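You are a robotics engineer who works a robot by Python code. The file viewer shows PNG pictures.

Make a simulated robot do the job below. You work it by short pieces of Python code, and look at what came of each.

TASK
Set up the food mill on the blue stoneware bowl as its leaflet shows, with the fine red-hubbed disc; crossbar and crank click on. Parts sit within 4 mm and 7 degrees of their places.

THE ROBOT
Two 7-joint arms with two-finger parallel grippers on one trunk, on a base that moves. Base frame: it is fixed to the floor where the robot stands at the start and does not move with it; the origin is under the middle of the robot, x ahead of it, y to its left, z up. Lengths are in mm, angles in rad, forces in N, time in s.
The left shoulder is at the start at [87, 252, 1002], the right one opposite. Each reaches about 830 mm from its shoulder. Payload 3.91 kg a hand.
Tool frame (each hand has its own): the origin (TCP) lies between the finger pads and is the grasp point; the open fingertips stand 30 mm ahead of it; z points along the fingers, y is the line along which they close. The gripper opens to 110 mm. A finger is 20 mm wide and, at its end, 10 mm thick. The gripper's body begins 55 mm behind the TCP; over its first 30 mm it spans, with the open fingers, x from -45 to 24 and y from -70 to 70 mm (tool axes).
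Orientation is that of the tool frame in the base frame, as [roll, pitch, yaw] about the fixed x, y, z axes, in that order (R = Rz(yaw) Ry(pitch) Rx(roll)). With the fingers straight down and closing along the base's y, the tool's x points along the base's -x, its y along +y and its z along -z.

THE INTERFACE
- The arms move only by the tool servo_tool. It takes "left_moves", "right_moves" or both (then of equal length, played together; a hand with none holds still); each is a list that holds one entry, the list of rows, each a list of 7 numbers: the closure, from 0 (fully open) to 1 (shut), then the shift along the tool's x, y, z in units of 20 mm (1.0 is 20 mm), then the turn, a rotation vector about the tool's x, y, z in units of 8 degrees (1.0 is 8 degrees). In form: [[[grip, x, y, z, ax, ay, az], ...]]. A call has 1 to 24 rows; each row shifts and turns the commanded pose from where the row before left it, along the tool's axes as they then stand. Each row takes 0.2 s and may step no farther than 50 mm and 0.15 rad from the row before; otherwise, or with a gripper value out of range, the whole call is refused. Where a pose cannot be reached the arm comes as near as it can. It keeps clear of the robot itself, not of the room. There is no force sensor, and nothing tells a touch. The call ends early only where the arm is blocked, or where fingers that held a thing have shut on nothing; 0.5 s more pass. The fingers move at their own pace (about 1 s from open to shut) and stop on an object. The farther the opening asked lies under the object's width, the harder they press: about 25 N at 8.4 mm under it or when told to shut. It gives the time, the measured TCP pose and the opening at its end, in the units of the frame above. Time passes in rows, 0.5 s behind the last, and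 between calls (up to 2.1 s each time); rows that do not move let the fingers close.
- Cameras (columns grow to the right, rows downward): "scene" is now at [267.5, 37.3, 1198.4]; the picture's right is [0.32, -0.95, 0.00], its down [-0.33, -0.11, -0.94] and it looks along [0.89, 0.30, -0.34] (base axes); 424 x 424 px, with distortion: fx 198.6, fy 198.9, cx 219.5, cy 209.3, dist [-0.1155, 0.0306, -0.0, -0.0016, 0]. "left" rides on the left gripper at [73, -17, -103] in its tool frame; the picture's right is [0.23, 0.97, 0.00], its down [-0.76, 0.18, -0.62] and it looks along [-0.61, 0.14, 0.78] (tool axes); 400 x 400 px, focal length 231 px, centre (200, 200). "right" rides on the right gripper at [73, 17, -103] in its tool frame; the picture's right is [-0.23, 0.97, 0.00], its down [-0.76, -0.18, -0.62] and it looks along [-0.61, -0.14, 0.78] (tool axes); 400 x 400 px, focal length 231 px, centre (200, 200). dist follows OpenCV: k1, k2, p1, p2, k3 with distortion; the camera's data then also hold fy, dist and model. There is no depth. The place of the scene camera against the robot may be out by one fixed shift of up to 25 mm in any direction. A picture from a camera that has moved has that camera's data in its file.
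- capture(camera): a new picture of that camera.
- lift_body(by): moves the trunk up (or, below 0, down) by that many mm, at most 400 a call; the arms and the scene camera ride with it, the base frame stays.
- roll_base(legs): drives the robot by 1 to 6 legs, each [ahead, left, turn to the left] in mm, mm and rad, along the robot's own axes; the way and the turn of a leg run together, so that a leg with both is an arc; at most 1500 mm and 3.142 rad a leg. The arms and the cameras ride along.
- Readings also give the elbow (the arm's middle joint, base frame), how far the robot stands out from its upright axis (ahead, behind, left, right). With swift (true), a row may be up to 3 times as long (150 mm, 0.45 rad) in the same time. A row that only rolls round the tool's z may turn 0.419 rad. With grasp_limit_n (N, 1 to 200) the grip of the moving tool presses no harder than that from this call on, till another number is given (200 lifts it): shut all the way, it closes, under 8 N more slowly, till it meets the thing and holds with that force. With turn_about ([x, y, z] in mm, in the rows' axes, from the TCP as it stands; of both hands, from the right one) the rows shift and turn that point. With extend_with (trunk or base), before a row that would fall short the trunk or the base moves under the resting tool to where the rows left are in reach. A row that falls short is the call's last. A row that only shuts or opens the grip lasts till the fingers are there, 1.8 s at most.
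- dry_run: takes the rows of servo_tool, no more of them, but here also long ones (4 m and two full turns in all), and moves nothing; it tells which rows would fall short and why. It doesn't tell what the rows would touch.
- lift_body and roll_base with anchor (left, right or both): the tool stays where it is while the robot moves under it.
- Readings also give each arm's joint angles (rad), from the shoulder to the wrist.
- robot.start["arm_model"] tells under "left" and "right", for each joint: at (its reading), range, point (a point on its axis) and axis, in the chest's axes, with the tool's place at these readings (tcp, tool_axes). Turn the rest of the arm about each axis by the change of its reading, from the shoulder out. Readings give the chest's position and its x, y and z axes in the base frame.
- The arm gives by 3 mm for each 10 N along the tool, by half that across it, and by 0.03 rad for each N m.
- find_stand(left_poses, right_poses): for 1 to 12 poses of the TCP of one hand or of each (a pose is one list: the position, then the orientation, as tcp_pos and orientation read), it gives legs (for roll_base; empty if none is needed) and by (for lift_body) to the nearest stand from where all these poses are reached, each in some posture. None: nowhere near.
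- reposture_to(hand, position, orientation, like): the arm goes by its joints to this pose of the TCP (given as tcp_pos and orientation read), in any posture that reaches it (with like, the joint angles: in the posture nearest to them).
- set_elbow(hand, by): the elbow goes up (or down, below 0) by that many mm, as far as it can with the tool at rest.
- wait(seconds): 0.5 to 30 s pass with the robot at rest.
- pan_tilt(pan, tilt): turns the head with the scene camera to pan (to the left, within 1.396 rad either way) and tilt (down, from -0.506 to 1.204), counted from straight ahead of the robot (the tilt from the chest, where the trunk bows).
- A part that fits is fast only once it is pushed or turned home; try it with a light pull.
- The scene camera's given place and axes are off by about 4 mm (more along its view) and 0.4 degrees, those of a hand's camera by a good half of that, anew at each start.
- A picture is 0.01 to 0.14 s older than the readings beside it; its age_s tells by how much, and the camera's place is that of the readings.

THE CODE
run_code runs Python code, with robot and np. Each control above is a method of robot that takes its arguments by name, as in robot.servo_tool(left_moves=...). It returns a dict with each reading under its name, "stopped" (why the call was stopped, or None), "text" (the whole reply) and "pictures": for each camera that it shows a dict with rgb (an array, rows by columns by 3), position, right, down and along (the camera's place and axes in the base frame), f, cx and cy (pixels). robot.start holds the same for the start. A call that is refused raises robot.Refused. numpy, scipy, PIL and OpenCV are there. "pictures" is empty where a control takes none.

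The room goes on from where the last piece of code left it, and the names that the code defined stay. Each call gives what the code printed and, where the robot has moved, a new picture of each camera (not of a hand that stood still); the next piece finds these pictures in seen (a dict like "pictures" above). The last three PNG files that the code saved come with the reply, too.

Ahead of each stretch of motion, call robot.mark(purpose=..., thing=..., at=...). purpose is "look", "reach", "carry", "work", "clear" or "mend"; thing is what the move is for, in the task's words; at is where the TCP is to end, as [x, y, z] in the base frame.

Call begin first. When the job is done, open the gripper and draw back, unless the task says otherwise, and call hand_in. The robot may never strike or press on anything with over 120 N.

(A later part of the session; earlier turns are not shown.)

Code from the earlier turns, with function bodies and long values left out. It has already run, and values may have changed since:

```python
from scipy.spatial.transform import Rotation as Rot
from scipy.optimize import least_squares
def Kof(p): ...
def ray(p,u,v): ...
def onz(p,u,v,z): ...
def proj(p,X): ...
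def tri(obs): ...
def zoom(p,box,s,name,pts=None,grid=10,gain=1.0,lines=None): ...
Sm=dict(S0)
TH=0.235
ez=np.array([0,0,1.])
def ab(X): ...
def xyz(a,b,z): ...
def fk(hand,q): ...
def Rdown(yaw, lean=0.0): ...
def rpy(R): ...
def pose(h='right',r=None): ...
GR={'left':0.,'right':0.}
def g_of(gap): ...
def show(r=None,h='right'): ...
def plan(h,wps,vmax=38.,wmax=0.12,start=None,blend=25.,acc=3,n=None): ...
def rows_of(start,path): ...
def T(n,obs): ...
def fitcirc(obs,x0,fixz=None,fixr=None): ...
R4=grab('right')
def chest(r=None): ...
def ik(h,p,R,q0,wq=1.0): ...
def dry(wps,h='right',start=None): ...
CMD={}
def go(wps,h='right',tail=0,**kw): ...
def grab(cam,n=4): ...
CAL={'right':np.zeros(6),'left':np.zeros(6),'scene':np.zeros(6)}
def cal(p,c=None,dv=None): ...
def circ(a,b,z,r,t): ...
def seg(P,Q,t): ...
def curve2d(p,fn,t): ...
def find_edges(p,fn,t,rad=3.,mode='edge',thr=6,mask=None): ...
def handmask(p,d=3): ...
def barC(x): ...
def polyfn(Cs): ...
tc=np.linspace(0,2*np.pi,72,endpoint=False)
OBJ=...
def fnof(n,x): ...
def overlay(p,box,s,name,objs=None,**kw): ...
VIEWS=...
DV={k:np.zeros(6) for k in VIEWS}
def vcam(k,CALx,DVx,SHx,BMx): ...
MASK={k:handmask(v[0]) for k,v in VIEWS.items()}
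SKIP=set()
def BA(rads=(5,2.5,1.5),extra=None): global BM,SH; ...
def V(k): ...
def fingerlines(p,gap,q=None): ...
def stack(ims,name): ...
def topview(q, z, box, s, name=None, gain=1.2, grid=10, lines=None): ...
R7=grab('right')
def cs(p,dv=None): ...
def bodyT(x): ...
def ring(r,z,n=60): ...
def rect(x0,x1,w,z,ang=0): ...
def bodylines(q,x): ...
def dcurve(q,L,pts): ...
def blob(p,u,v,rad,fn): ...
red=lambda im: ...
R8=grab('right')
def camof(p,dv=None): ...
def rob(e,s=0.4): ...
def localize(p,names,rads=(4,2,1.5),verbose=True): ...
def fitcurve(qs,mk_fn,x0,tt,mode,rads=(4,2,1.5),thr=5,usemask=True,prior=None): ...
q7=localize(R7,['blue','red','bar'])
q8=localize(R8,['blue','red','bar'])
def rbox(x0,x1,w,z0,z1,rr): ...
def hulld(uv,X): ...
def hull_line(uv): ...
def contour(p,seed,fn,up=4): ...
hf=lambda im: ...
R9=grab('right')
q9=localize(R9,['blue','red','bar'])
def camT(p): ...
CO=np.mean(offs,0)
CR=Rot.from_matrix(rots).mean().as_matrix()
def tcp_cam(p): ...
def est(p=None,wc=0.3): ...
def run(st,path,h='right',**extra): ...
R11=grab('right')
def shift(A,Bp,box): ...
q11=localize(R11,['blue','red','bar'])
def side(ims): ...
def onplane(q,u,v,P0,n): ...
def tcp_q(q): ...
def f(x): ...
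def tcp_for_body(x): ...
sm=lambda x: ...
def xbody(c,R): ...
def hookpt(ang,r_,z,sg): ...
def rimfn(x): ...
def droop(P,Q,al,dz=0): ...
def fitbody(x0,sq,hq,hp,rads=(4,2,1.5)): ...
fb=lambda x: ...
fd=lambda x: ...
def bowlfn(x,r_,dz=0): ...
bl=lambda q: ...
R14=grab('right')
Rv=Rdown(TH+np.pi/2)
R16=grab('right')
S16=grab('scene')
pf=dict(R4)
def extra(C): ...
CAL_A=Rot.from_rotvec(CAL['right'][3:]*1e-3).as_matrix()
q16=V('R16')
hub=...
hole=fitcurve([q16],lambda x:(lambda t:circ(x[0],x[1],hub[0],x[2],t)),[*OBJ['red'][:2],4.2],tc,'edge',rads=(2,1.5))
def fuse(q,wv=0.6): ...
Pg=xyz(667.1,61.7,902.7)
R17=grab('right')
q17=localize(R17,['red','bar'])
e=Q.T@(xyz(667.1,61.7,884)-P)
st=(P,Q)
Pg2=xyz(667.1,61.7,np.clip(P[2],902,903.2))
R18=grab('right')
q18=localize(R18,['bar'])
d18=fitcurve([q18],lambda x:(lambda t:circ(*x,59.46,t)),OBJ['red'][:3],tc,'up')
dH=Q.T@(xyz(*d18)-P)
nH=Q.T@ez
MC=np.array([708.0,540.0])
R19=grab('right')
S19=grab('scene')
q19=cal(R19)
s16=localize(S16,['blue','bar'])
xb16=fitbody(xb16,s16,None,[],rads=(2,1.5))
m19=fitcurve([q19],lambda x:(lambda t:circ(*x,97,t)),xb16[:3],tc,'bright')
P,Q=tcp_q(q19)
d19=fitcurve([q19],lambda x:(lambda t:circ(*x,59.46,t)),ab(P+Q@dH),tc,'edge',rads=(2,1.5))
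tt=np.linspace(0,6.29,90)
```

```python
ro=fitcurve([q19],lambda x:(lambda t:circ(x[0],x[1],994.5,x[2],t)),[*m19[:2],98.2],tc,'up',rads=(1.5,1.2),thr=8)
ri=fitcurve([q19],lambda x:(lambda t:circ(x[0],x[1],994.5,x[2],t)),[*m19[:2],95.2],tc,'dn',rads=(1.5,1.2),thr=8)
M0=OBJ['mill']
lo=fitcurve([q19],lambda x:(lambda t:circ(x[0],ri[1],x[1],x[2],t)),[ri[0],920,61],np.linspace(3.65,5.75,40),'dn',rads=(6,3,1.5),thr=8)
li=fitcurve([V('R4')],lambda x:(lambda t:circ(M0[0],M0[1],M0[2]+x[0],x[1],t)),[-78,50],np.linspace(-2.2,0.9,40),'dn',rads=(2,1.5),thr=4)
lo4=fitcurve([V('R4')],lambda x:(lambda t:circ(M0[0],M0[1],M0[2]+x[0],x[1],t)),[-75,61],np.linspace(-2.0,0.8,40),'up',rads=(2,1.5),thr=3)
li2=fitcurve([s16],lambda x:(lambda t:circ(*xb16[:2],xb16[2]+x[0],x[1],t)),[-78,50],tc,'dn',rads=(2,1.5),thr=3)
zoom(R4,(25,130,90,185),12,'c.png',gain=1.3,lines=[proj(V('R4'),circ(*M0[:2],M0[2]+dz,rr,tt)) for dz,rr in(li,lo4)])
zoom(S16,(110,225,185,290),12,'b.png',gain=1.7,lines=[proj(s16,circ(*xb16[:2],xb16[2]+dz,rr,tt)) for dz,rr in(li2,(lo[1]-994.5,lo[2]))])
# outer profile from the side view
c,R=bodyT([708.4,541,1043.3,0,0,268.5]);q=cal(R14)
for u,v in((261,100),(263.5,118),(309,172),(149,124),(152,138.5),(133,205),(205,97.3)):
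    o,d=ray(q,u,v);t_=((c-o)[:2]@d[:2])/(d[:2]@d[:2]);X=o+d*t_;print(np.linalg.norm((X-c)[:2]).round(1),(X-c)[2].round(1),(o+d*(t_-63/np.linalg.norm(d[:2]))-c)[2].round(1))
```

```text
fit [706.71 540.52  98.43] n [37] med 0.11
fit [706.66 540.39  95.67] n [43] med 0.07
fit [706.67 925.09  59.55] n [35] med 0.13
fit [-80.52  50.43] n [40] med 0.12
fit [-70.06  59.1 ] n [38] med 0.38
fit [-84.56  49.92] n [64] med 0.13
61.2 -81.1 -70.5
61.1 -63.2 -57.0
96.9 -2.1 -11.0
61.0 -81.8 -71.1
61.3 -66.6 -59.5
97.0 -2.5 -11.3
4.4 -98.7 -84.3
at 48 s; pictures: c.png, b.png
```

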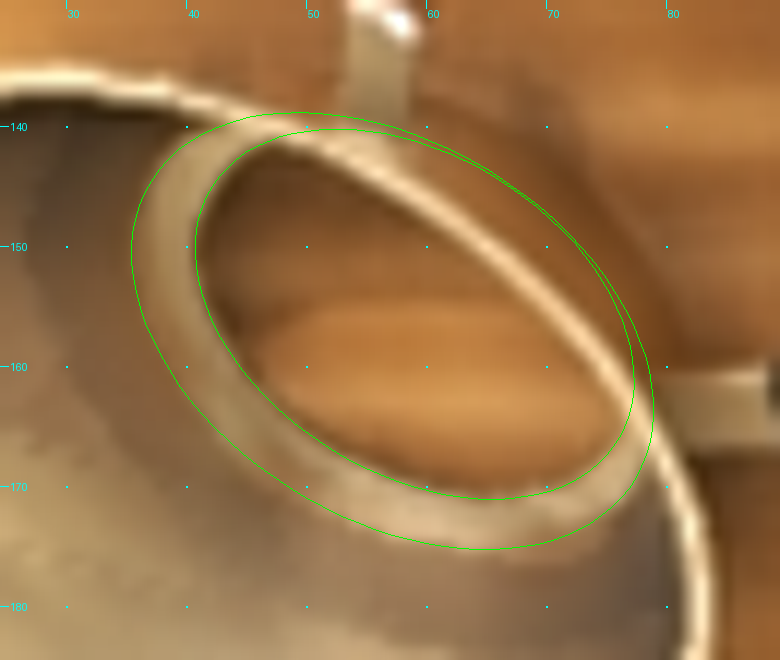

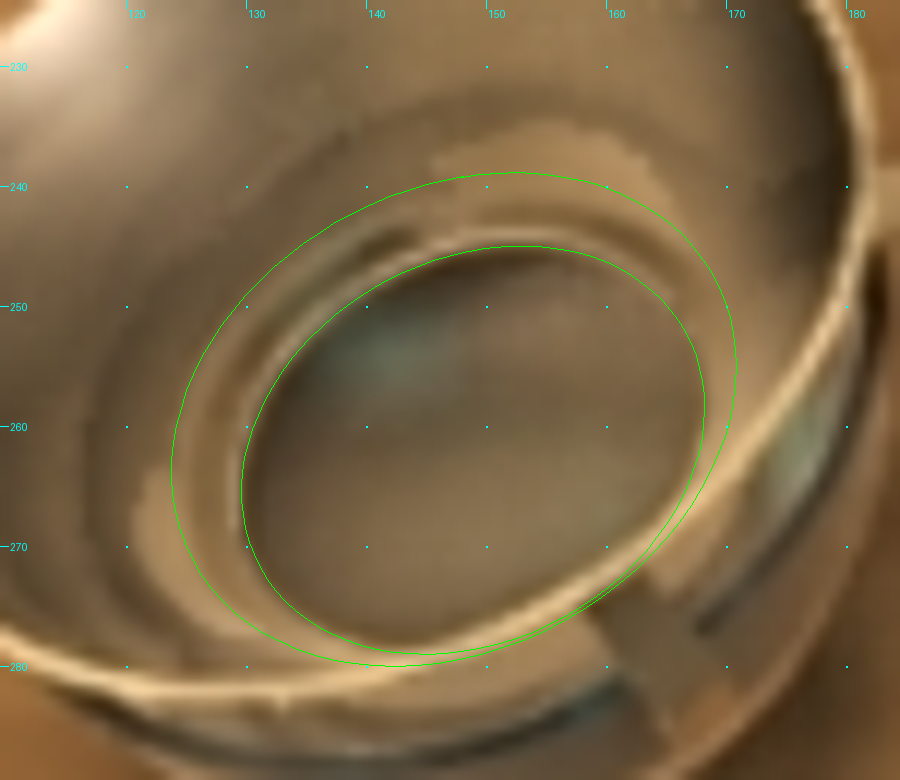

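```python
def rimfit(q,x0,rads=(2.,1.2),tilt=False):
    x=np.array(x0,float);mk=handmask(q)
    fns=lambda x:[(lambda t,rr=rr:circ(*x[:3],rr,t)) for rr in(98.43,95.67)]
    t2=np.linspace(0,2*np.pi,144,endpoint=False)
    for rad in rads:
        obs=[find_edges(q,fn,t2,rad,m,thr=8,mask=mk) for fn,m in zip(fns(x),('up','dn'))]
        def e(x):
            o=[]
            for fn,(t,X) in zip(fns(x),obs): u,nn=curve2d(q,fn,t);o.append(((X-u)*nn).sum(1))
            return np.concatenate(o)
        x=least_squares(lambda x:np.r_[rob(e(x),0.3),(x-x0)/3],x).x
    print('rim',x,len(e(x)),np.median(np.abs(e(x))).round(2));return x
MC=np.array([706.9,540.3]);RIM=np.array([*MC,994.5])
r=go([(xyz(707.3,539.5,963),Rv,1.)],start=CMD['right'],vmax=14,acc=3)
R20=grab('right');q20=cal(R20);m20=rimfit(q20,RIM,rads=(3,2,1.2))
P,Q=tcp_q(q20);hh=fitcurve([q20],lambda x:(lambda t:circ(x[0],ab(P+Q@dH)[1],x[1],4.26,t)),[ab(P+Q@dH)[0],ab(P+Q@dH)[2]+13.8],tc,'edge',rads=(2,1.5));print(ab(P),ab(P+Q@dH),shift(R19,R20,(150,80,260,140)))
zoom(R20,(60,20,360,240),4.4,'a.png',grid=20)
```

```text
rows 8 err [-2.1  -1.72 -4.6 ] rot [-0.23 -0.03  0.05]
t 50.1 stopped None {"right joints allow a turn about the tool's z of": [3.142, -2.793]} abz [705.2  537.78 958.4 ] rpy [-3.141, -0.004, -1.335] gap 21.3 q [1.99, 0.058, -1.878, 1.374, 1.724, -1.3, -0.094] elbow [ 649.76  248.23 1227.6 ] chest [153.4, 463.6, 1212.5] base [134.9, 454.6, 0.436]
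rim [706.84 540.58 994.74] 2 0.23
fit [705.38 939.12] n [72] med 0.24
[705.62 539.73 958.42] [705.44 540.1  925.32] (array([0., 0.]), 0.974)
at 50 s; pictures: scene, right, a.png
```

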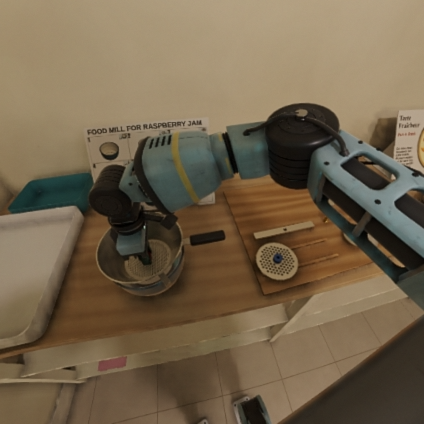

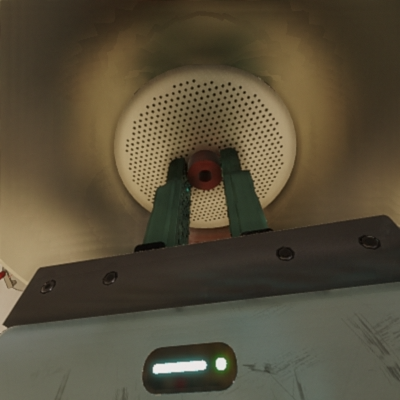

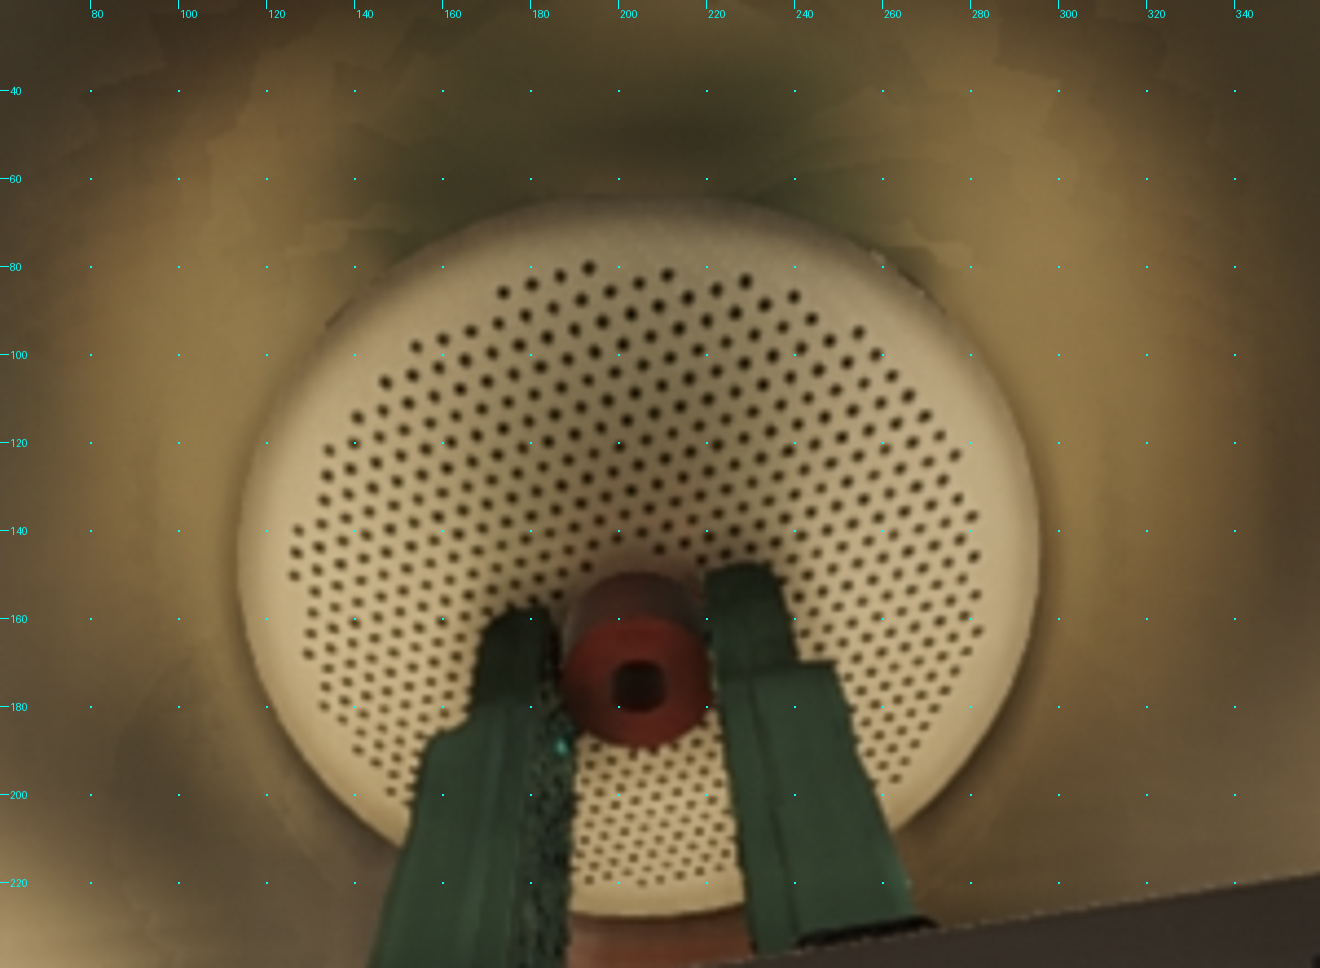

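```python
S20=grab('scene');print('body shift',shift(S19,S20,(92,255,150,292)),'ref',shift(S19,S20,(262,250,292,275)))
st=est(R20,0.);print(ab(st[0]))
r=go([(xyz(706.8,539.6,955),Rv,1.),(xyz(706.8,539.6,947.5),Rv,1.)],start=st,vmax=3,acc=1,blend=1)
R21=grab('right');S21=grab('scene');q21=cal(R21);P,Q=tcp_q(q21);print(ab(P),ab(P+Q@dH),shift(R20,R21,(150,80,260,140)))
print('body shift',shift(S19,S21,(92,255,150,292)),'ref',shift(S19,S21,(262,250,292,275)))
zoom(R21,(60,20,360,240),4.4,'a.png',grid=20)
```

```text
body shift (array([11.12, 13.5 ]), 0.315) ref (array([-0.12,  0.  ]), 0.993)
[705.41 538.76 958.41]
rows 4 err [1.63 0.49 1.7 ] rot [-0.17 -0.03  0.33]
t 51.2 stopped None {"right joints allow a turn about the tool's z of": [3.142, -2.793]} abz [708.43 540.09 949.2 ] rpy [-3.141, -0.003, -1.33] gap 21.3 q [1.97, 0.051, -1.883, 1.358, 1.714, -1.292, -0.101] elbow [ 653.25  248.63 1222.1 ] chest [152.8, 464.3, 1212.8] base [134.9, 454.6, 0.436]
[709.03 541.46 950.31] [708.83 541.83 917.2 ] (array([-0.12,  0.  ]), 0.995)
body shift (array([  1.5 , -10.62]), 0.321) ref (array([-0.12,  0.  ]), 0.991)
at 51 s; pictures: scene, right, a.png
```

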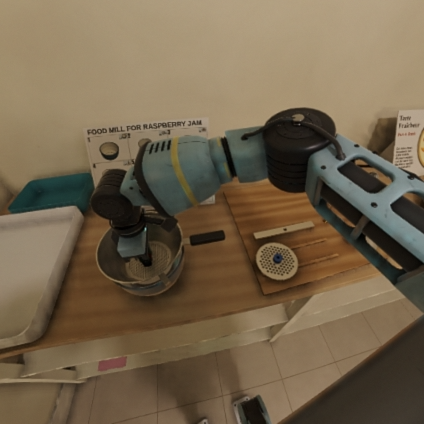

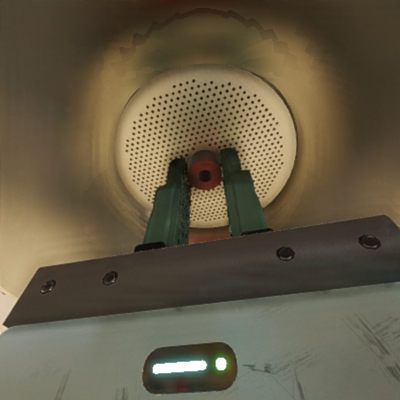

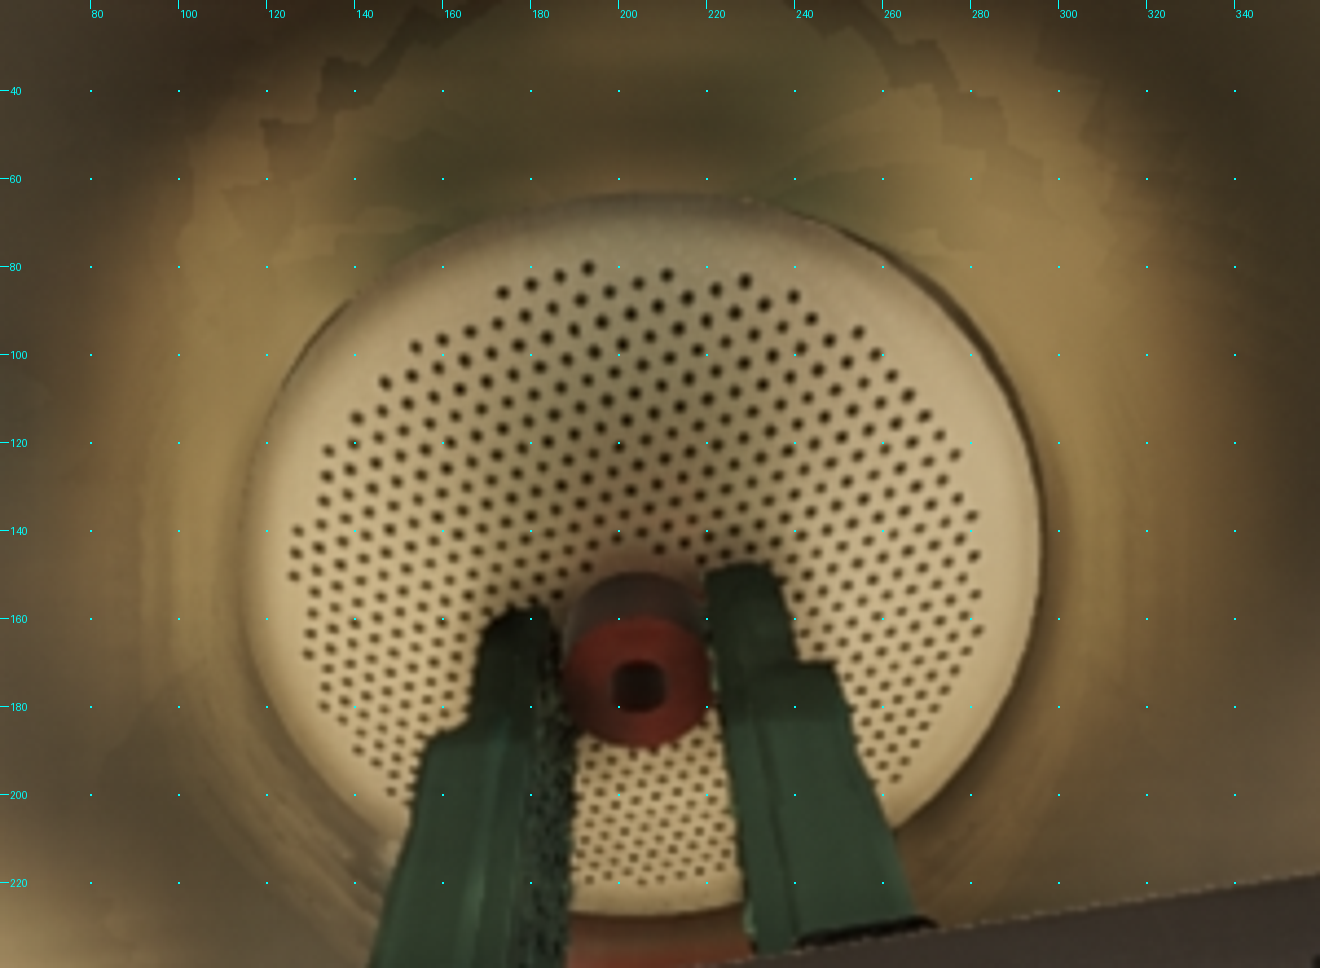

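```python
def rel(d,n=1,g=None,dR=None,tail=()):
    P,Q=CMD['right'];g=GR['right'] if g is None else g
    path=[(P+xyz(*d)*(i+1)/n,(Rot.from_rotvec(xyz(*dR)*(i+1)/n).as_matrix() if dR is not None else np.eye(3))@Q,g) for i in range(n)]
    path+=[(path[-1][0],path[-1][1],x) for x in tail]
    return run((P,Q),path)
def scene_rim(S,arc=np.linspace(1.7,4.4,60)):
    s=localize(S,['blue'],verbose=False);s=cs(S,s['dv']);return fitcurve([s],lambda x:(lambda t:circ(*x,994.3,97,t)),[707.5,540],arc,'bright',rads=(2,1.2),thr=3)
for S in(S16,S19,S21): scene_rim(S)
CMD['right']=(xyz(708.7,540.6,950.2),Rv)
r=rel((-1.4,-0.3,-2.2),n=1)
R22=grab('right');P,Q=tcp_q(cal(R22));print(ab(P),shift(R21,R22,(150,80,260,140)))
robot.mark(purpose="clear",thing="fine red-hubbed disc",at=xyz(707,540,1065).tolist())
r=run(CMD['right'],[(*CMD['right'],g_of(45))])
R23=grab('right');P,Q=tcp_q(cal(R23));print(ab(P),shift(R22,R23,(150,80,260,140)))
side([zoom(p,(100,50,310,240),3.4,'a.png',grid=20) for p in(R22,R23)]).save('a.png')
```

```text
fit [708.05 539.98] n [60] med 0.07
fit [707.99 539.91] n [60] med 0.09
fit [707.87 539.86] n [50] med 0.06
rows 1 err [ 0.55 -0.48  1.2 ] rot [-0.23 -0.15  0.16]
t 51.7 stopped None {"right joints allow a turn about the tool's z of": [3.142, -2.793]} abz [707.85 539.82 949.2 ] rpy [-3.139, -0.004, -1.333] gap 21.3 q [1.97, 0.054, -1.883, 1.363, 1.71, -1.288, -0.096] elbow [ 649.47  250.05 1221.1 ] chest [152.7, 464.4, 1212.8] base [134.9, 454.6, 0.436]
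[707.62 541.13 948.66] (array([0., 0.]), 0.997)
rows 1 err [-0.45  0.07 -0.8 ] rot [-0.11 -0.15  0.16]
t 52.3 stopped None {"right joints allow a turn about the tool's z of": [3.142, -2.793]} abz [706.85 540.37 947.2 ] rpy [-3.139, -0.002, -1.333] gap 44.9 q [1.969, 0.052, -1.885, 1.363, 1.709, -1.286, -0.094] elbow [ 647.84  250.54 1223.1 ] chest [152.7, 464.2, 1212.7] base [134.9, 454.6, 0.436]
[705.66 540.5  948.14] (array([1.25, 0.5 ]), 0.941)
at 52 s; pictures: scene, right, a.png
```

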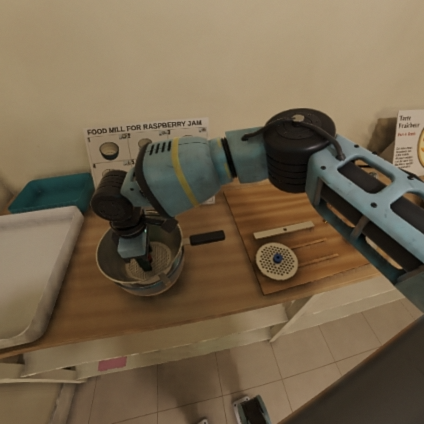

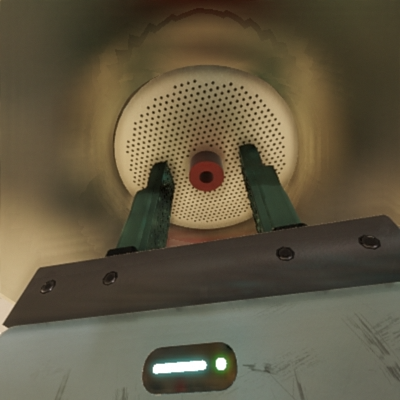

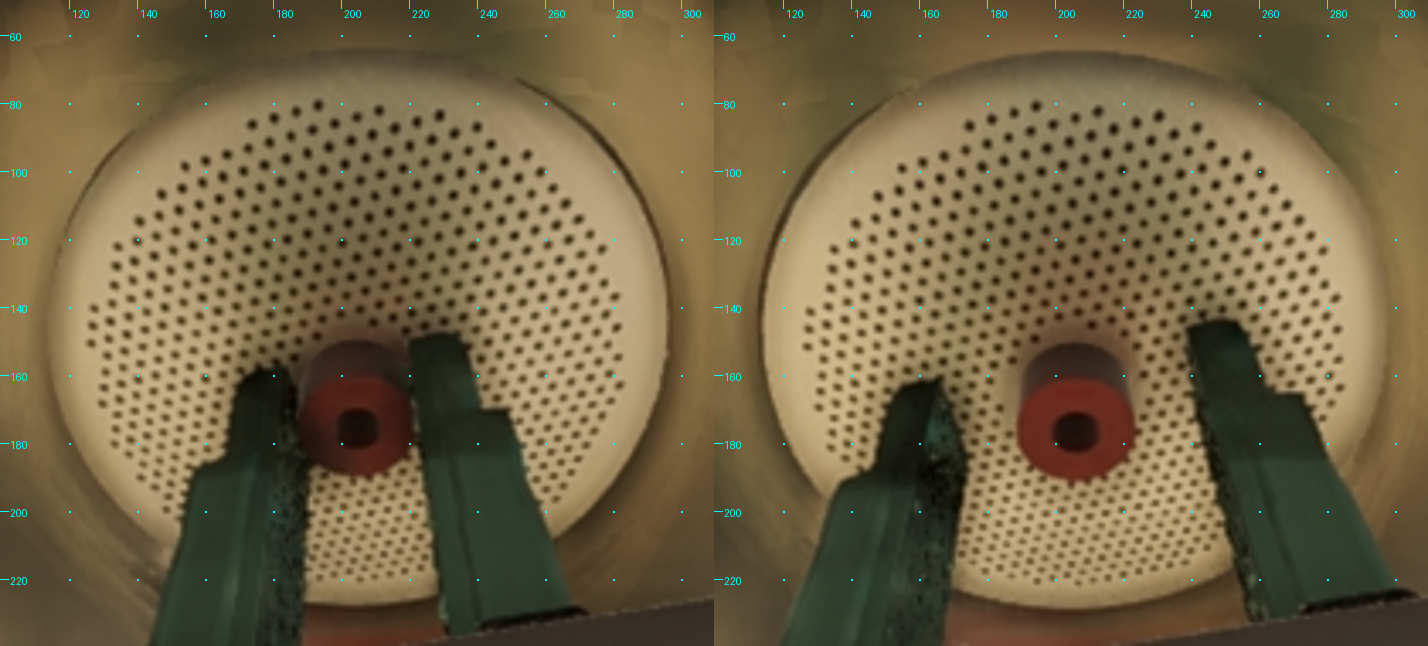

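```python
CMD['right']=(xyz(706.9,540.4,947.8),Rv)
r=go([(xyz(707,538,1050),Rv,g_of(50))],start=CMD['right'],vmax=34,acc=2)
R24=grab('right');q24=cal(R24)
robot.mark(purpose="reach",thing="blade (shaft)",at=xyz(670.3,-102.2,955).tolist())
Rb=Rdown(TH-np.radians(8))
r=go([(xyz(703,470,1075),Rdown(TH+1.4),None),(xyz(672,-70,1070),Rdown(TH-0.05),g_of(60)),(xyz(670.3,-102.2,1030),Rb,g_of(60))],start=CMD['right'],vmax=44,blend=35,acc=4)
R25=grab('right');S25=grab('scene');q25=cal(R25);s25=localize(S25,['blue','bar'])
m24=rimfit(q24,RIM);h24=fitcurve([q24],lambda x:(lambda t:circ(*x,929.6,4.26,t)),[706,540.5],tc,'edge',rads=(2,1.5))
xs=fitbody(xb16,s25,None,[],rads=(2,1.5));print(T('hub',[(q24,*proj(q24,xyz(*h24,929.6))[0]),(cal(R23),205.7,175.8)]))
zoom(R25,(60,0,400,240),4,'a.png',grid=20,gain=1.1,pts=proj(q25,[xyz(670.3,-102.2,z) for z in(971.5,890,858)]))
side([zoom(R24,(60,0,360,240),2.5,'b.png',grid=0),zoom(S25,(90,205,190,300),6.3,'b.png',grid=0,gain=1.5)]).save('b.png')
```

```text
rows 5 err [-3.25 -0.7  -2.9 ] rot [-0.11 -0.15  0.16]
t 53.8 stopped None {"right joints allow a turn about the tool's z of": [3.316, -2.793]} abz [ 703.75  537.3  1047.1 ] rpy [-3.139, -0.002, -1.333] gap 48.2 q [2.121, 0.086, -1.775, 1.395, 1.822, -1.433, -0.105] elbow [ 645.68  238.51 1271.8 ] chest [153.4, 462.9, 1213.3] base [134.9, 454.6, 0.436]
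rows 19 err [-3.21 -0.65 -3.3 ] rot [0.23 0.14 0.13]
t 58.2 stopped None {"right joints allow a turn about the tool's z of": [2.443, -3.316]} abz [ 667.09 -102.85 1026.7 ] rpy [3.138, -0.003, -3.044] gap 60.3 q [2.44, 1.758, -1.995, 1.822, 1.51, -1.705, 0.417] elbow [ 366.52 -156.13 1177.3 ] chest [151.9, 461.5, 1213.2] base [134.9, 454.6, 0.436]
dv [ 0.27 -0.24  0.14 -1.12 -1.33 -0.33] n 114 med 0.12
rim [707.58 540.86 995.6 ] 154 0.09
fit [706.61 541.65] n [72] med 0.19
body [707.79 539.98 994.39  -0.16   0.59 268.5 ] 72 0.12 []
hub [706.08 543.51 924.81] [[0.9, -0.0], [-1.3, 0.1]]
[560.12 692.98 924.81]
at 58 s; pictures: scene, right, a.png, b.png
```

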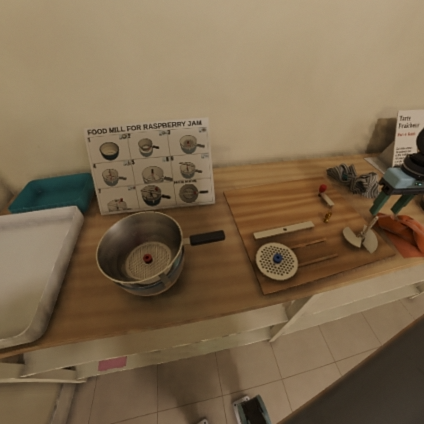

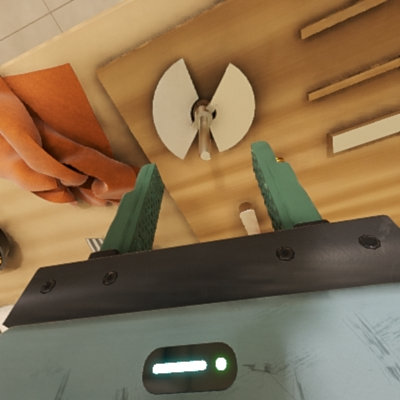

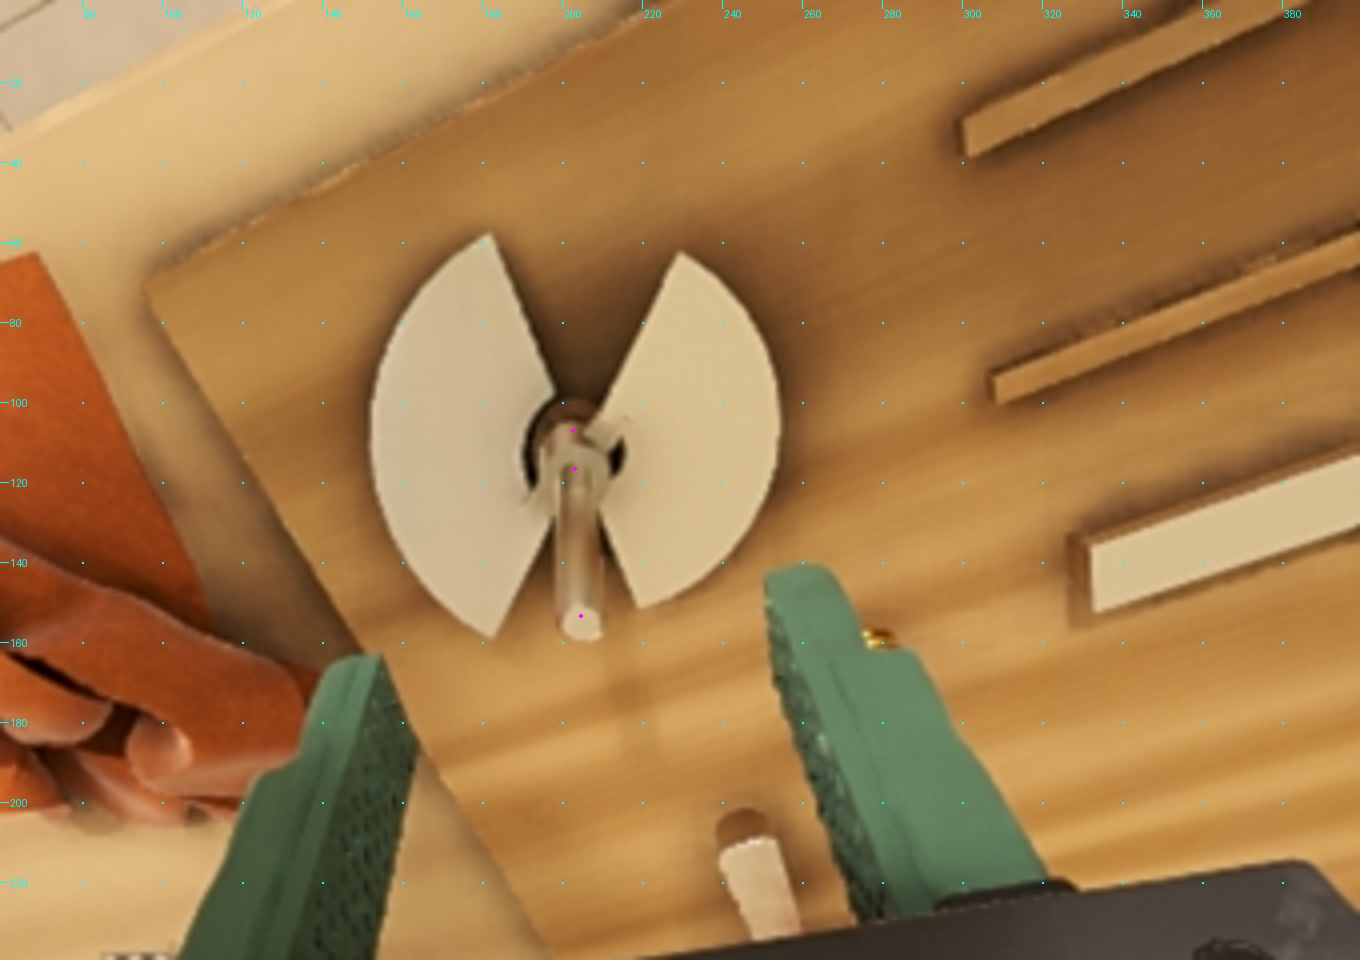

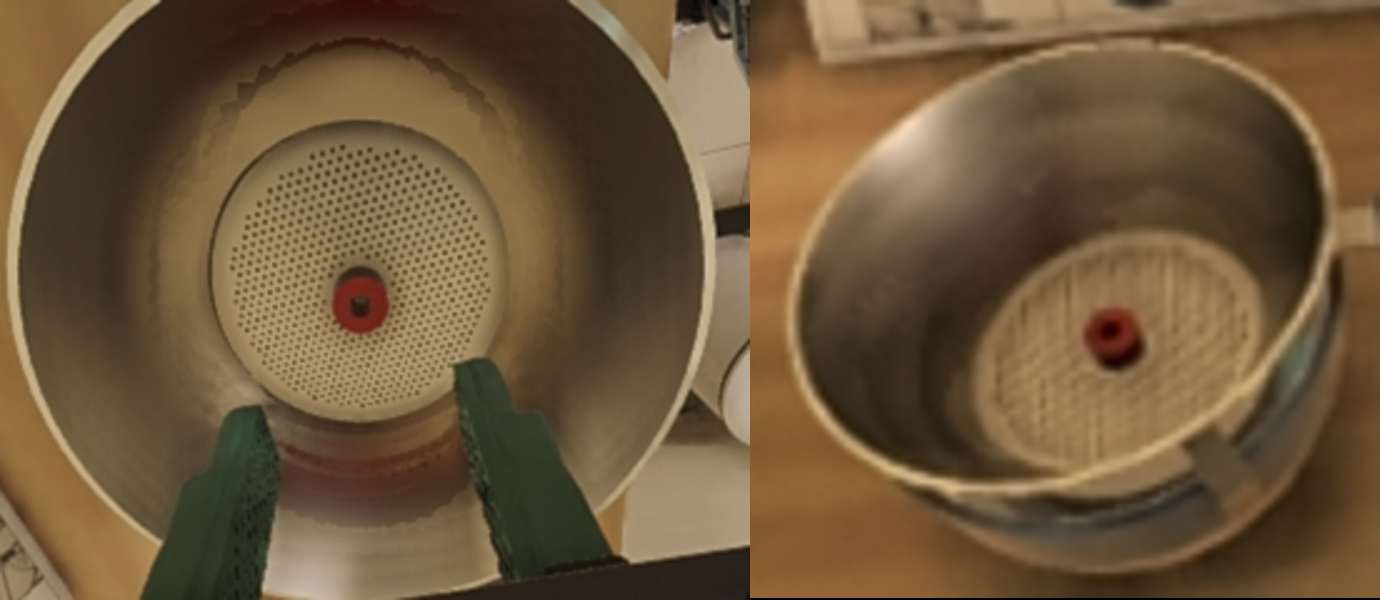

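```python
q25=localize(R25,['bar']);print(ab(tcp_q(q25)[0]))
T('shaft top',[(V('R0'),259,226),(V('R2'),243.7,170.3),(V('L2'),11.5,176.5),(q25,204.7,155)])
tips=[T('tip',o) for o in([(q25,182,57.3),(V('R0'),240.2,172.2),(V('R2'),231,134.5),(V('L2'),26.7,135.8)],[(q25,182.8,159),(V('R0'),239.7,216),(V('R2'),230.7,170.7)],[(q25,229.3,62),(V('R0'),264.5,176.3),(V('R2'),248,136.3),(V('L2'),41.5,145.5)])]
print(ab(onz(q25,218.8,151.5,tips[0][2])))
side([zoom(R25,(180,90,230,170),12,'a.png',grid=5,gain=1.2),zoom(R11,(90,190,150,255),12,'a.png',grid=5,gain=1.0)]).save('a.png')
side([zoom(S25,(335,200,395,260),11,'b.png',grid=5,gain=1.5),zoom(Sm,(240,240,300,305),11,'b.png',grid=5,gain=1.5)]).save('b.png')
def onaxis(q,u,v,C):
    o,d=ray(q,u,v);t_=((C-o)[:2]@d[:2])/(d[:2]@d[:2]);X=o+d*t_;return round(float(np.cross(d[:2]/np.linalg.norm(d[:2]),(X-C)[:2])),1),round(float(X[2]),1)
for u,v in((121,212),(121,216),(116.5,222),(126,222),(121,227),(119.5,240),(124.5,240)): print((u,v),onaxis(V('R11'),u,v,xyz(671,-102,0)))
```

```text
dv [-0.39  0.45  0.1   1.03  0.59  1.03] n 15 med 0.15
[ 666.77 -101.43 1026.01]
shaft top [ 670.81 -102.43  971.27] [[0.3, 0.0], [-0.0, 0.1], [0.1, 0.0], [-0.9, -0.3]]
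tip [ 615.46 -103.26  863.55] [[-0.5, -1.0], [0.2, 0.2], [-0.2, 0.1], [0.4, 0.1]]
tip [ 709.   -142.59  886.41] [[-0.9, 0.7], [0.1, -0.3], [0.3, -0.1]]
tip [632.91 -62.07 883.41] [[-0.3, -1.0], [-0.4, 0.1], [0.3, 0.3], [0.2, -0.1]]
[ 726.02 -100.87  863.55]
(121, 212) (1.2, 861.7)
(121, 216) (1.0, 869.6)
(116.5, 222) (-7.3, 880.9)
(126, 222) (9.7, 882.0)
(121, 227) (0.4, 891.0)
(119.5, 240) (-2.9, 915.3)
(124.5, 240) (5.9, 916.0)
at 58 s; pictures: a.png, b.png
```

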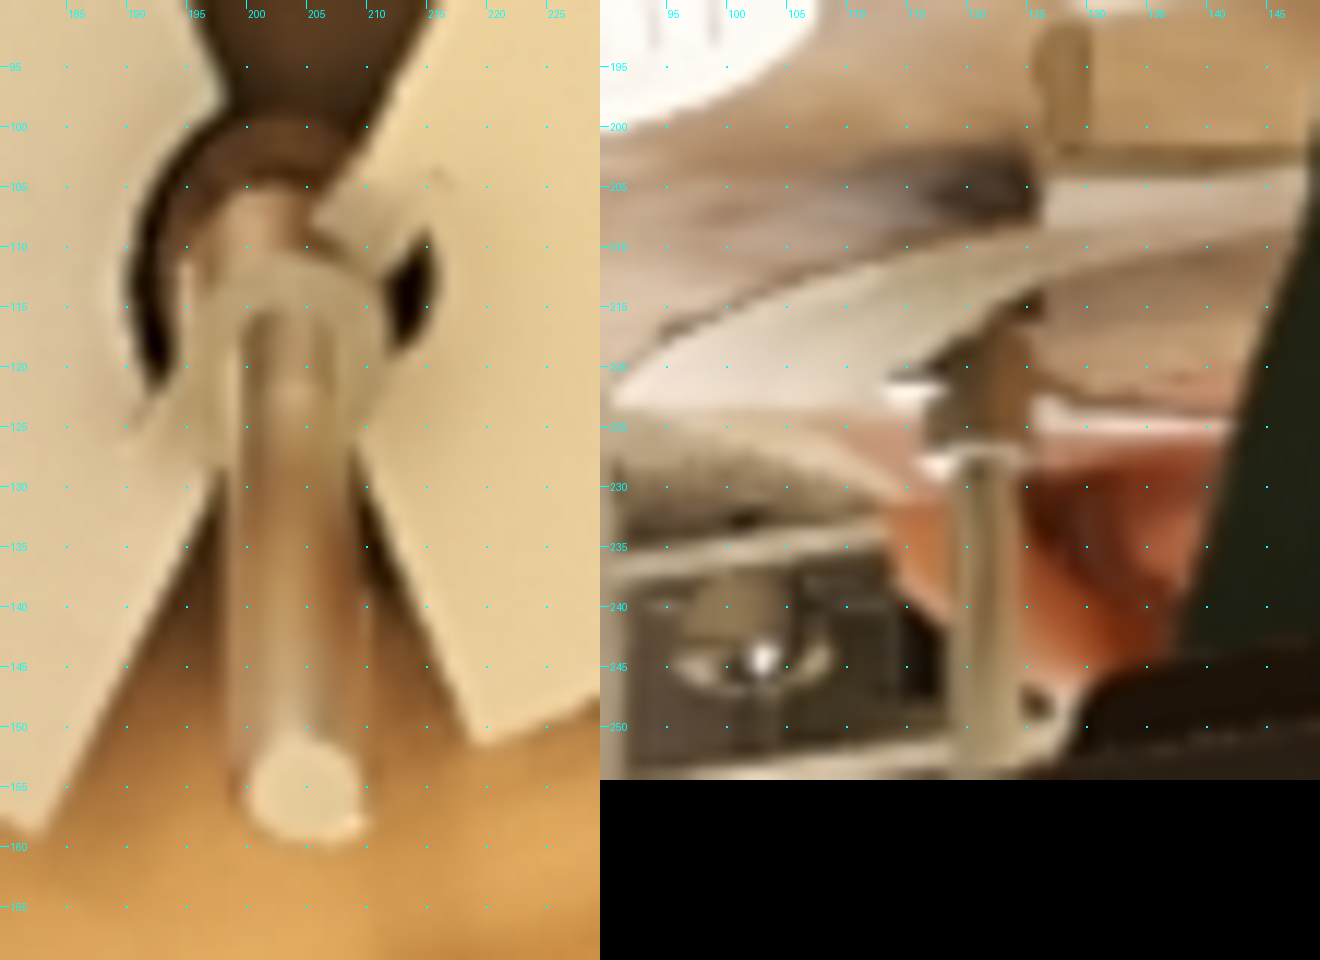

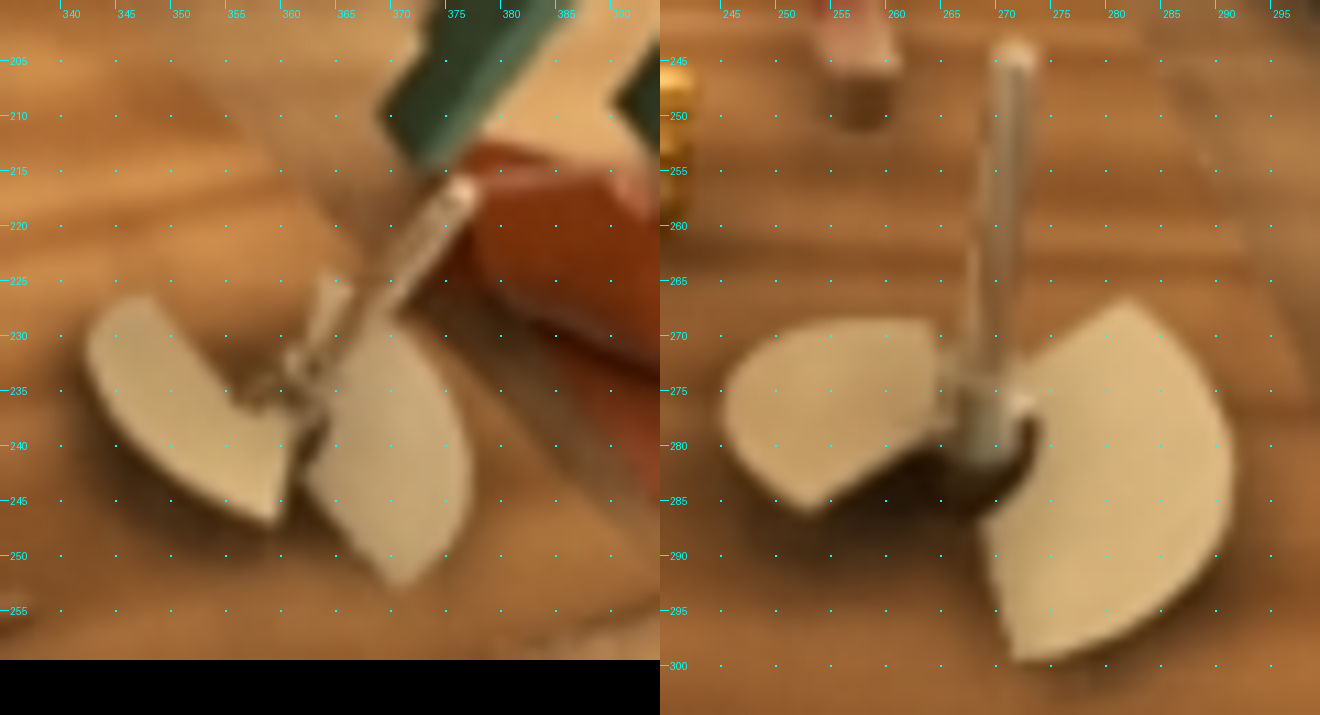

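```python
def bladeL(sh):
    Rr,zl,zh,span=sh;span=np.radians(span)
    def f(t):
        k=np.floor(t/3);u=t-3*k;an=k*np.pi+span*np.clip(u-1,0,1);rr=np.where(u<1,14+(Rr-14)*u,np.where(u<2,Rr,Rr-(Rr-14)*(u-2)))
        return np.stack([rr*np.cos(an),rr*np.sin(an),zl+(zh-zl)*np.clip(u-1,0,1)],1)
    return f
def bladefn(x,sh): c,R=bodyT(x);f=bladeL(sh);return lambda t:c+f(t)@R.T
tb1=np.r_[np.linspace(.12,.92,10),np.linspace(1.03,1.97,30),np.linspace(2.08,2.85,10)];tbl=np.r_[tb1,tb1+3]
bf=fitcurve([q25,V('R0'),V('R2'),V('L2'),V('S1'),V('S2'),s25],lambda x:bladefn([x[0],x[1],875,x[7],x[8],x[2]],x[3:7]),[670.8,-102.2,1,55.3,-11.5,10,133,0,0],tbl,'up',rads=(2,1.5),thr=8,prior=[5,5,5,5,5,5,5,1,1])
BS=bf[3:7]
Pg=xyz(670.8,-102.2,955);a_=tcp_q(q25)
st=((a_[0]+CMD['right'][0])/2,Rb)
r=go([(Pg+ez*40,Rb,g_of(52)),(Pg,Rb,g_of(40))],start=st,vmax=18,acc=2,blend=10)
R26=grab('right');q26=localize(R26,['bar'])
b26=fitcurve([q26],lambda x:bladefn([*x[:3],bf[7],bf[8],x[3]],BS),[*bf[:2],875,bf[2]],tbl,'up',rads=(3,1.5),thr=8)
P,Q=tcp_q(q26);print(ab(P),'blade centre in tool',Q.T@(xyz(*b26[:3])-P),Q.T@ez)
zoom(R26,(110,50,300,240),6,'a.png',grid=10,gain=1.1,pts=proj(q26,[xyz(*b26[:2],b26[2]+z) for z in(96.3,16)]),lines=[proj(q26,bladefn([*b26[:3],bf[7],bf[8],b26[3]],BS)(np.linspace(k,k+2.999,60))) for k in(0,3)])
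```

```text
fit [ 671.76 -102.07    1.25   55.11  -11.67    9.93  132.88   -0.07   -0.09] n [100, 98, 99, 73, 99, 100, 98] med 0.13
rows 6 err [ 0.85 -1.34 -0.3 ] rot [0.1  0.04 0.13]
t 59.9 stopped None {"right joints allow a turn about the tool's z of": [2.443, -3.316]} abz [ 671.65 -103.54  954.7 ] rpy [3.14, -0.001, -3.044] gap 39.1 q [2.316, 1.737, -2.11, 1.791, 1.48, -1.464, 0.412] elbow [ 369.23 -160.69 1181.1 ] chest [151.9, 461.5, 1213.2] base [134.9, 454.6, 0.436]
Traceback (most recent call last):
  File "code48", line 15, in <module>
    R26=grab('right');q26=localize(R26,['bar'])
                          ~~~~~~~~^^^^^^^^^^^^^
  File "code24", line 15, in localize
    dv=least_squares(lambda d:np.r_[rob(e(d)),d/np.array([.7,.7,.7,2,2,2])],dv).x
       ~~~~~~~~~~~~~^^^^^^^^^^^^^^^^^^^^^^^^^^^^^^^^^^^^^^^^^^^^^^^^^^^^^^^^^^^
  File "code24", line 15, in <lambda>
    dv=least_squares(lambda d:np.r_[rob(e(d)),d/np.array([.7,.7,.7,2,2,2])],dv).x
                                        ~^^^
  File "code24", line 14, in e
    return np.concatenate(o)
           ~~~~~~~~~~~~~~^^^
ValueError: need at least one array to concatenate
at 60 s; pictures: scene, right
```

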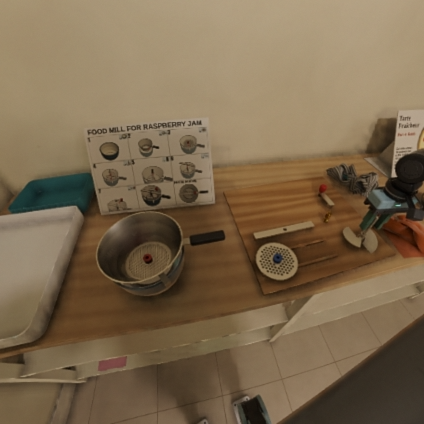

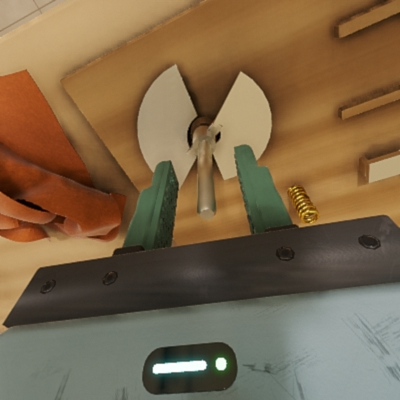

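```python
q26=cal(R26)
b26=fitcurve([q26],lambda x:bladefn([*x[:3],bf[7],bf[8],x[3]],BS),[*bf[:2],875,bf[2]],tbl,'up',rads=(3,1.5),thr=8)
P,Q=tcp_q(q26);print(ab(P),'blade centre in tool',Q.T@(xyz(*b26[:3])-P),Q.T@ez)
zoom(R26,(110,50,330,240),6,'a.png',grid=10,gain=1.1,pts=proj(q26,[xyz(*b26[:2],b26[2]+z) for z in(96.3,16)]),lines=[proj(q26,bladefn([*b26[:3],bf[7],bf[8],b26[3]],BS)(np.linspace(k,k+2.999,60))) for k in(0,3)])
print(ab(onz(q26,207,211.5,b26[2]+96.3)))
```

```text
fit [ 673.66 -104.36  873.89    1.02] n [84] med 0.09
[ 672.33 -104.64  954.6 ] blade centre in tool [-1.14  0.19 80.71] [-0.  0. -1.]
[ 671.95 -103.61  970.19]
at 60 s; pictures: a.png
```

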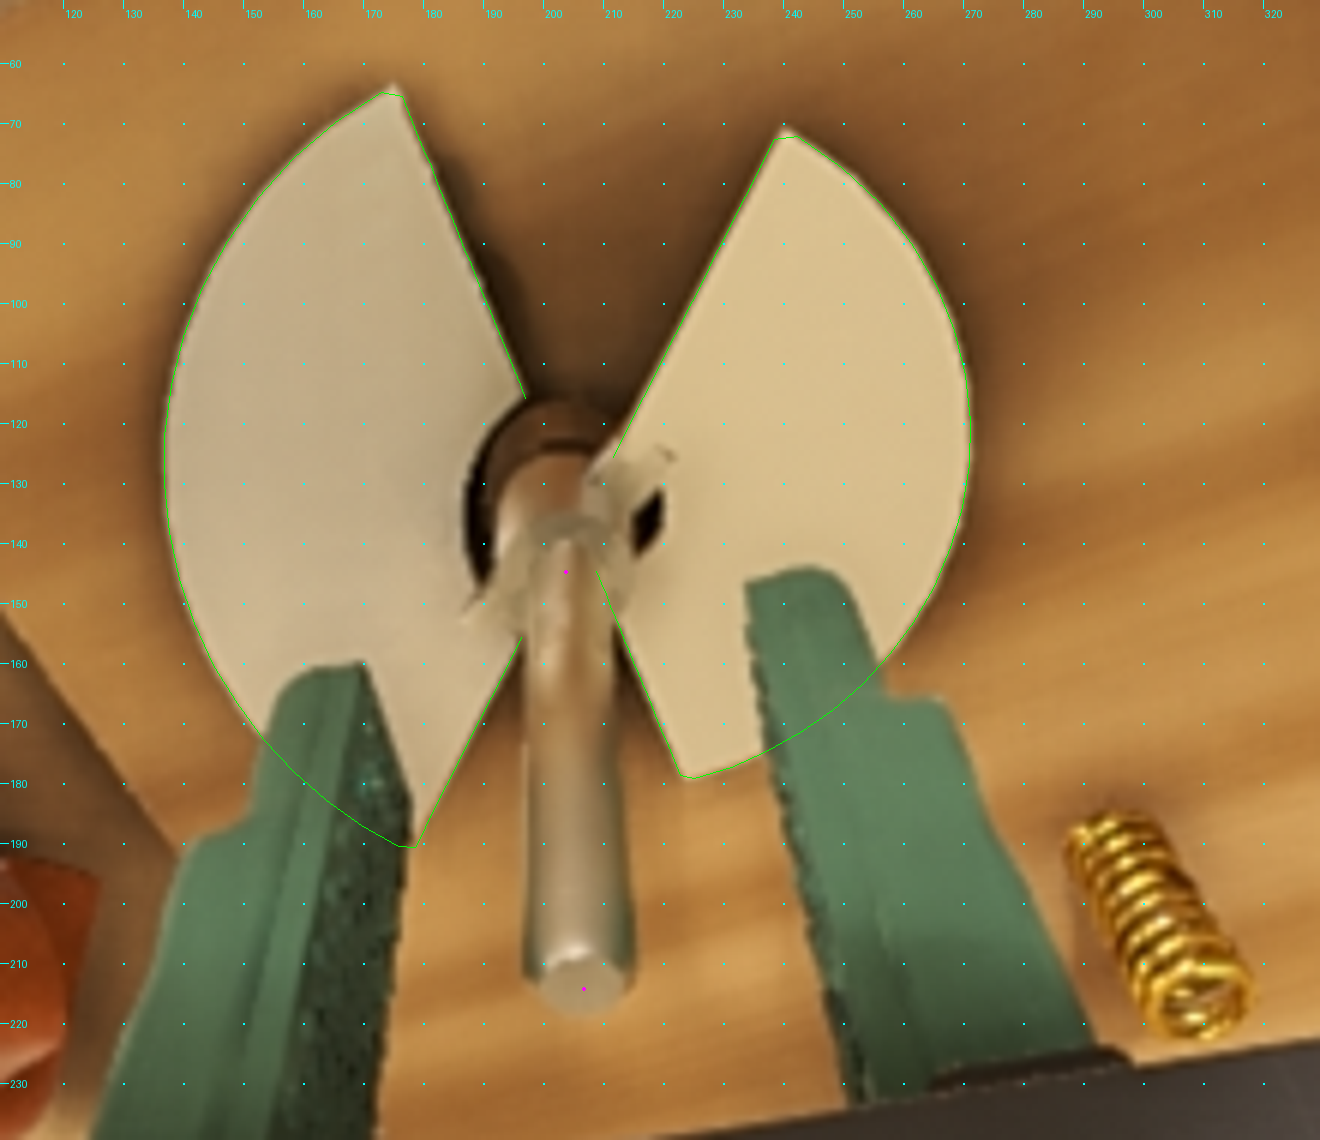

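```python
CMD['right']=(xyz(671.0,-102.5,955.2),Rb)
r=run(CMD['right'],[(*CMD['right'],1.)])
R27=grab('right');print('blade shift',shift(R26,R27,(130,55,280,125)),'bg',shift(R26,R27,(330,60,384,130)))
assert 5<r['right_finger_gap']<12
Rp=Rdown(TH+np.radians(79.3));HUB=np.array([706.2,540.9,929.6])
robot.mark(purpose="carry",thing="blade",at=xyz(*HUB[:2],1009).tolist())
st=CMD['right']
wps=[(st[0]+ez*45,Rb,1.),(xyz(674,-60,1075),Rdown(TH+0.0),1.),(xyz(685,150,1118),Rdown(TH+0.55),1.),(xyz(705,515,1118),Rp,1.),(xyz(706.4,540,1090),Rp,1.),(xyz(706.4,540,1038),Rp,1.)]
_,path=plan('right',wps,start=st,vmax=46,blend=25,acc=5)
rows=rows_of(st,path);t=robot.dry_run(right_moves=[rows])['text'];print(t,len(rows));assert 'every row' in t
print(np.array([ab(p[0]) for p in path]).round(0).tolist())
r=run(st,path)
R28=grab('right');S28=grab('scene');q28=cal(R28)
zoom(R28,(110,50,310,240),6,'a.png',grid=10,gain=1.1)
```

```text
rows 1 err [ 0.65 -1.04 -0.6 ] rot [0.04 0.05 0.13]
t 60.7 stopped None {"right joints allow a turn about the tool's z of": [2.443, -3.316]} abz [ 671.65 -103.54  954.6 ] rpy [3.141, -0.001, -3.044] gap 9.8 q [2.316, 1.737, -2.11, 1.791, 1.48, -1.464, 0.412] elbow [ 369.23 -160.69 1181.1 ] chest [152.0, 461.4, 1213.2] base [134.9, 454.6, 0.436]
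blade shift (array([0.12, 0.  ]), 0.999) bg (array([0.12, 0.  ]), 0.993)
every row is in reach 22
[[671.0, -103.0, 964.0], [671.0, -102.0, 982.0], [671.0, -97.0, 1007.0], [673.0, -81.0, 1038.0], [674.0, -55.0, 1072.0], [676.0, -14.0, 1084.0], [679.0, 29.0, 1093.0], [681.0, 73.0, 1102.0], [683.0, 116.0, 1111.0], [686.0, 160.0, 1117.0], [688.0, 205.0, 1118.0], [690.0, 249.0, 1118.0], [693.0, 293.0, 1118.0], [695.0, 338.0, 1118.0], [698.0, 382.0, 1118.0], [700.0, 427.0, 1118.0], [703.0, 471.0, 1118.0], [705.0, 513.0, 1113.0], [706.0, 535.0, 1089.0], [706.0, 540.0, 1065.0], [706.0, 540.0, 1047.0], [706.0, 540.0, 1038.0]]
rows 22 err [-1.51 -2.66 -0.9 ] rot [ 0.23 -0.31  0.09]
t 65.5 stopped None {"right joints allow a turn about the tool's z of": [3.142, -2.967]} abz [ 704.89  537.34 1037.1 ] rpy [-3.137, 0.005, -1.521] gap 9.8 q [2.117, 0.082, -1.805, 1.401, 1.822, -1.396, 0.086] elbow [ 646.8   238.04 1271.9 ] chest [152.3, 461.5, 1212.7] base [134.9, 454.6, 0.436]
at 66 s; pictures: scene, right, a.png
```

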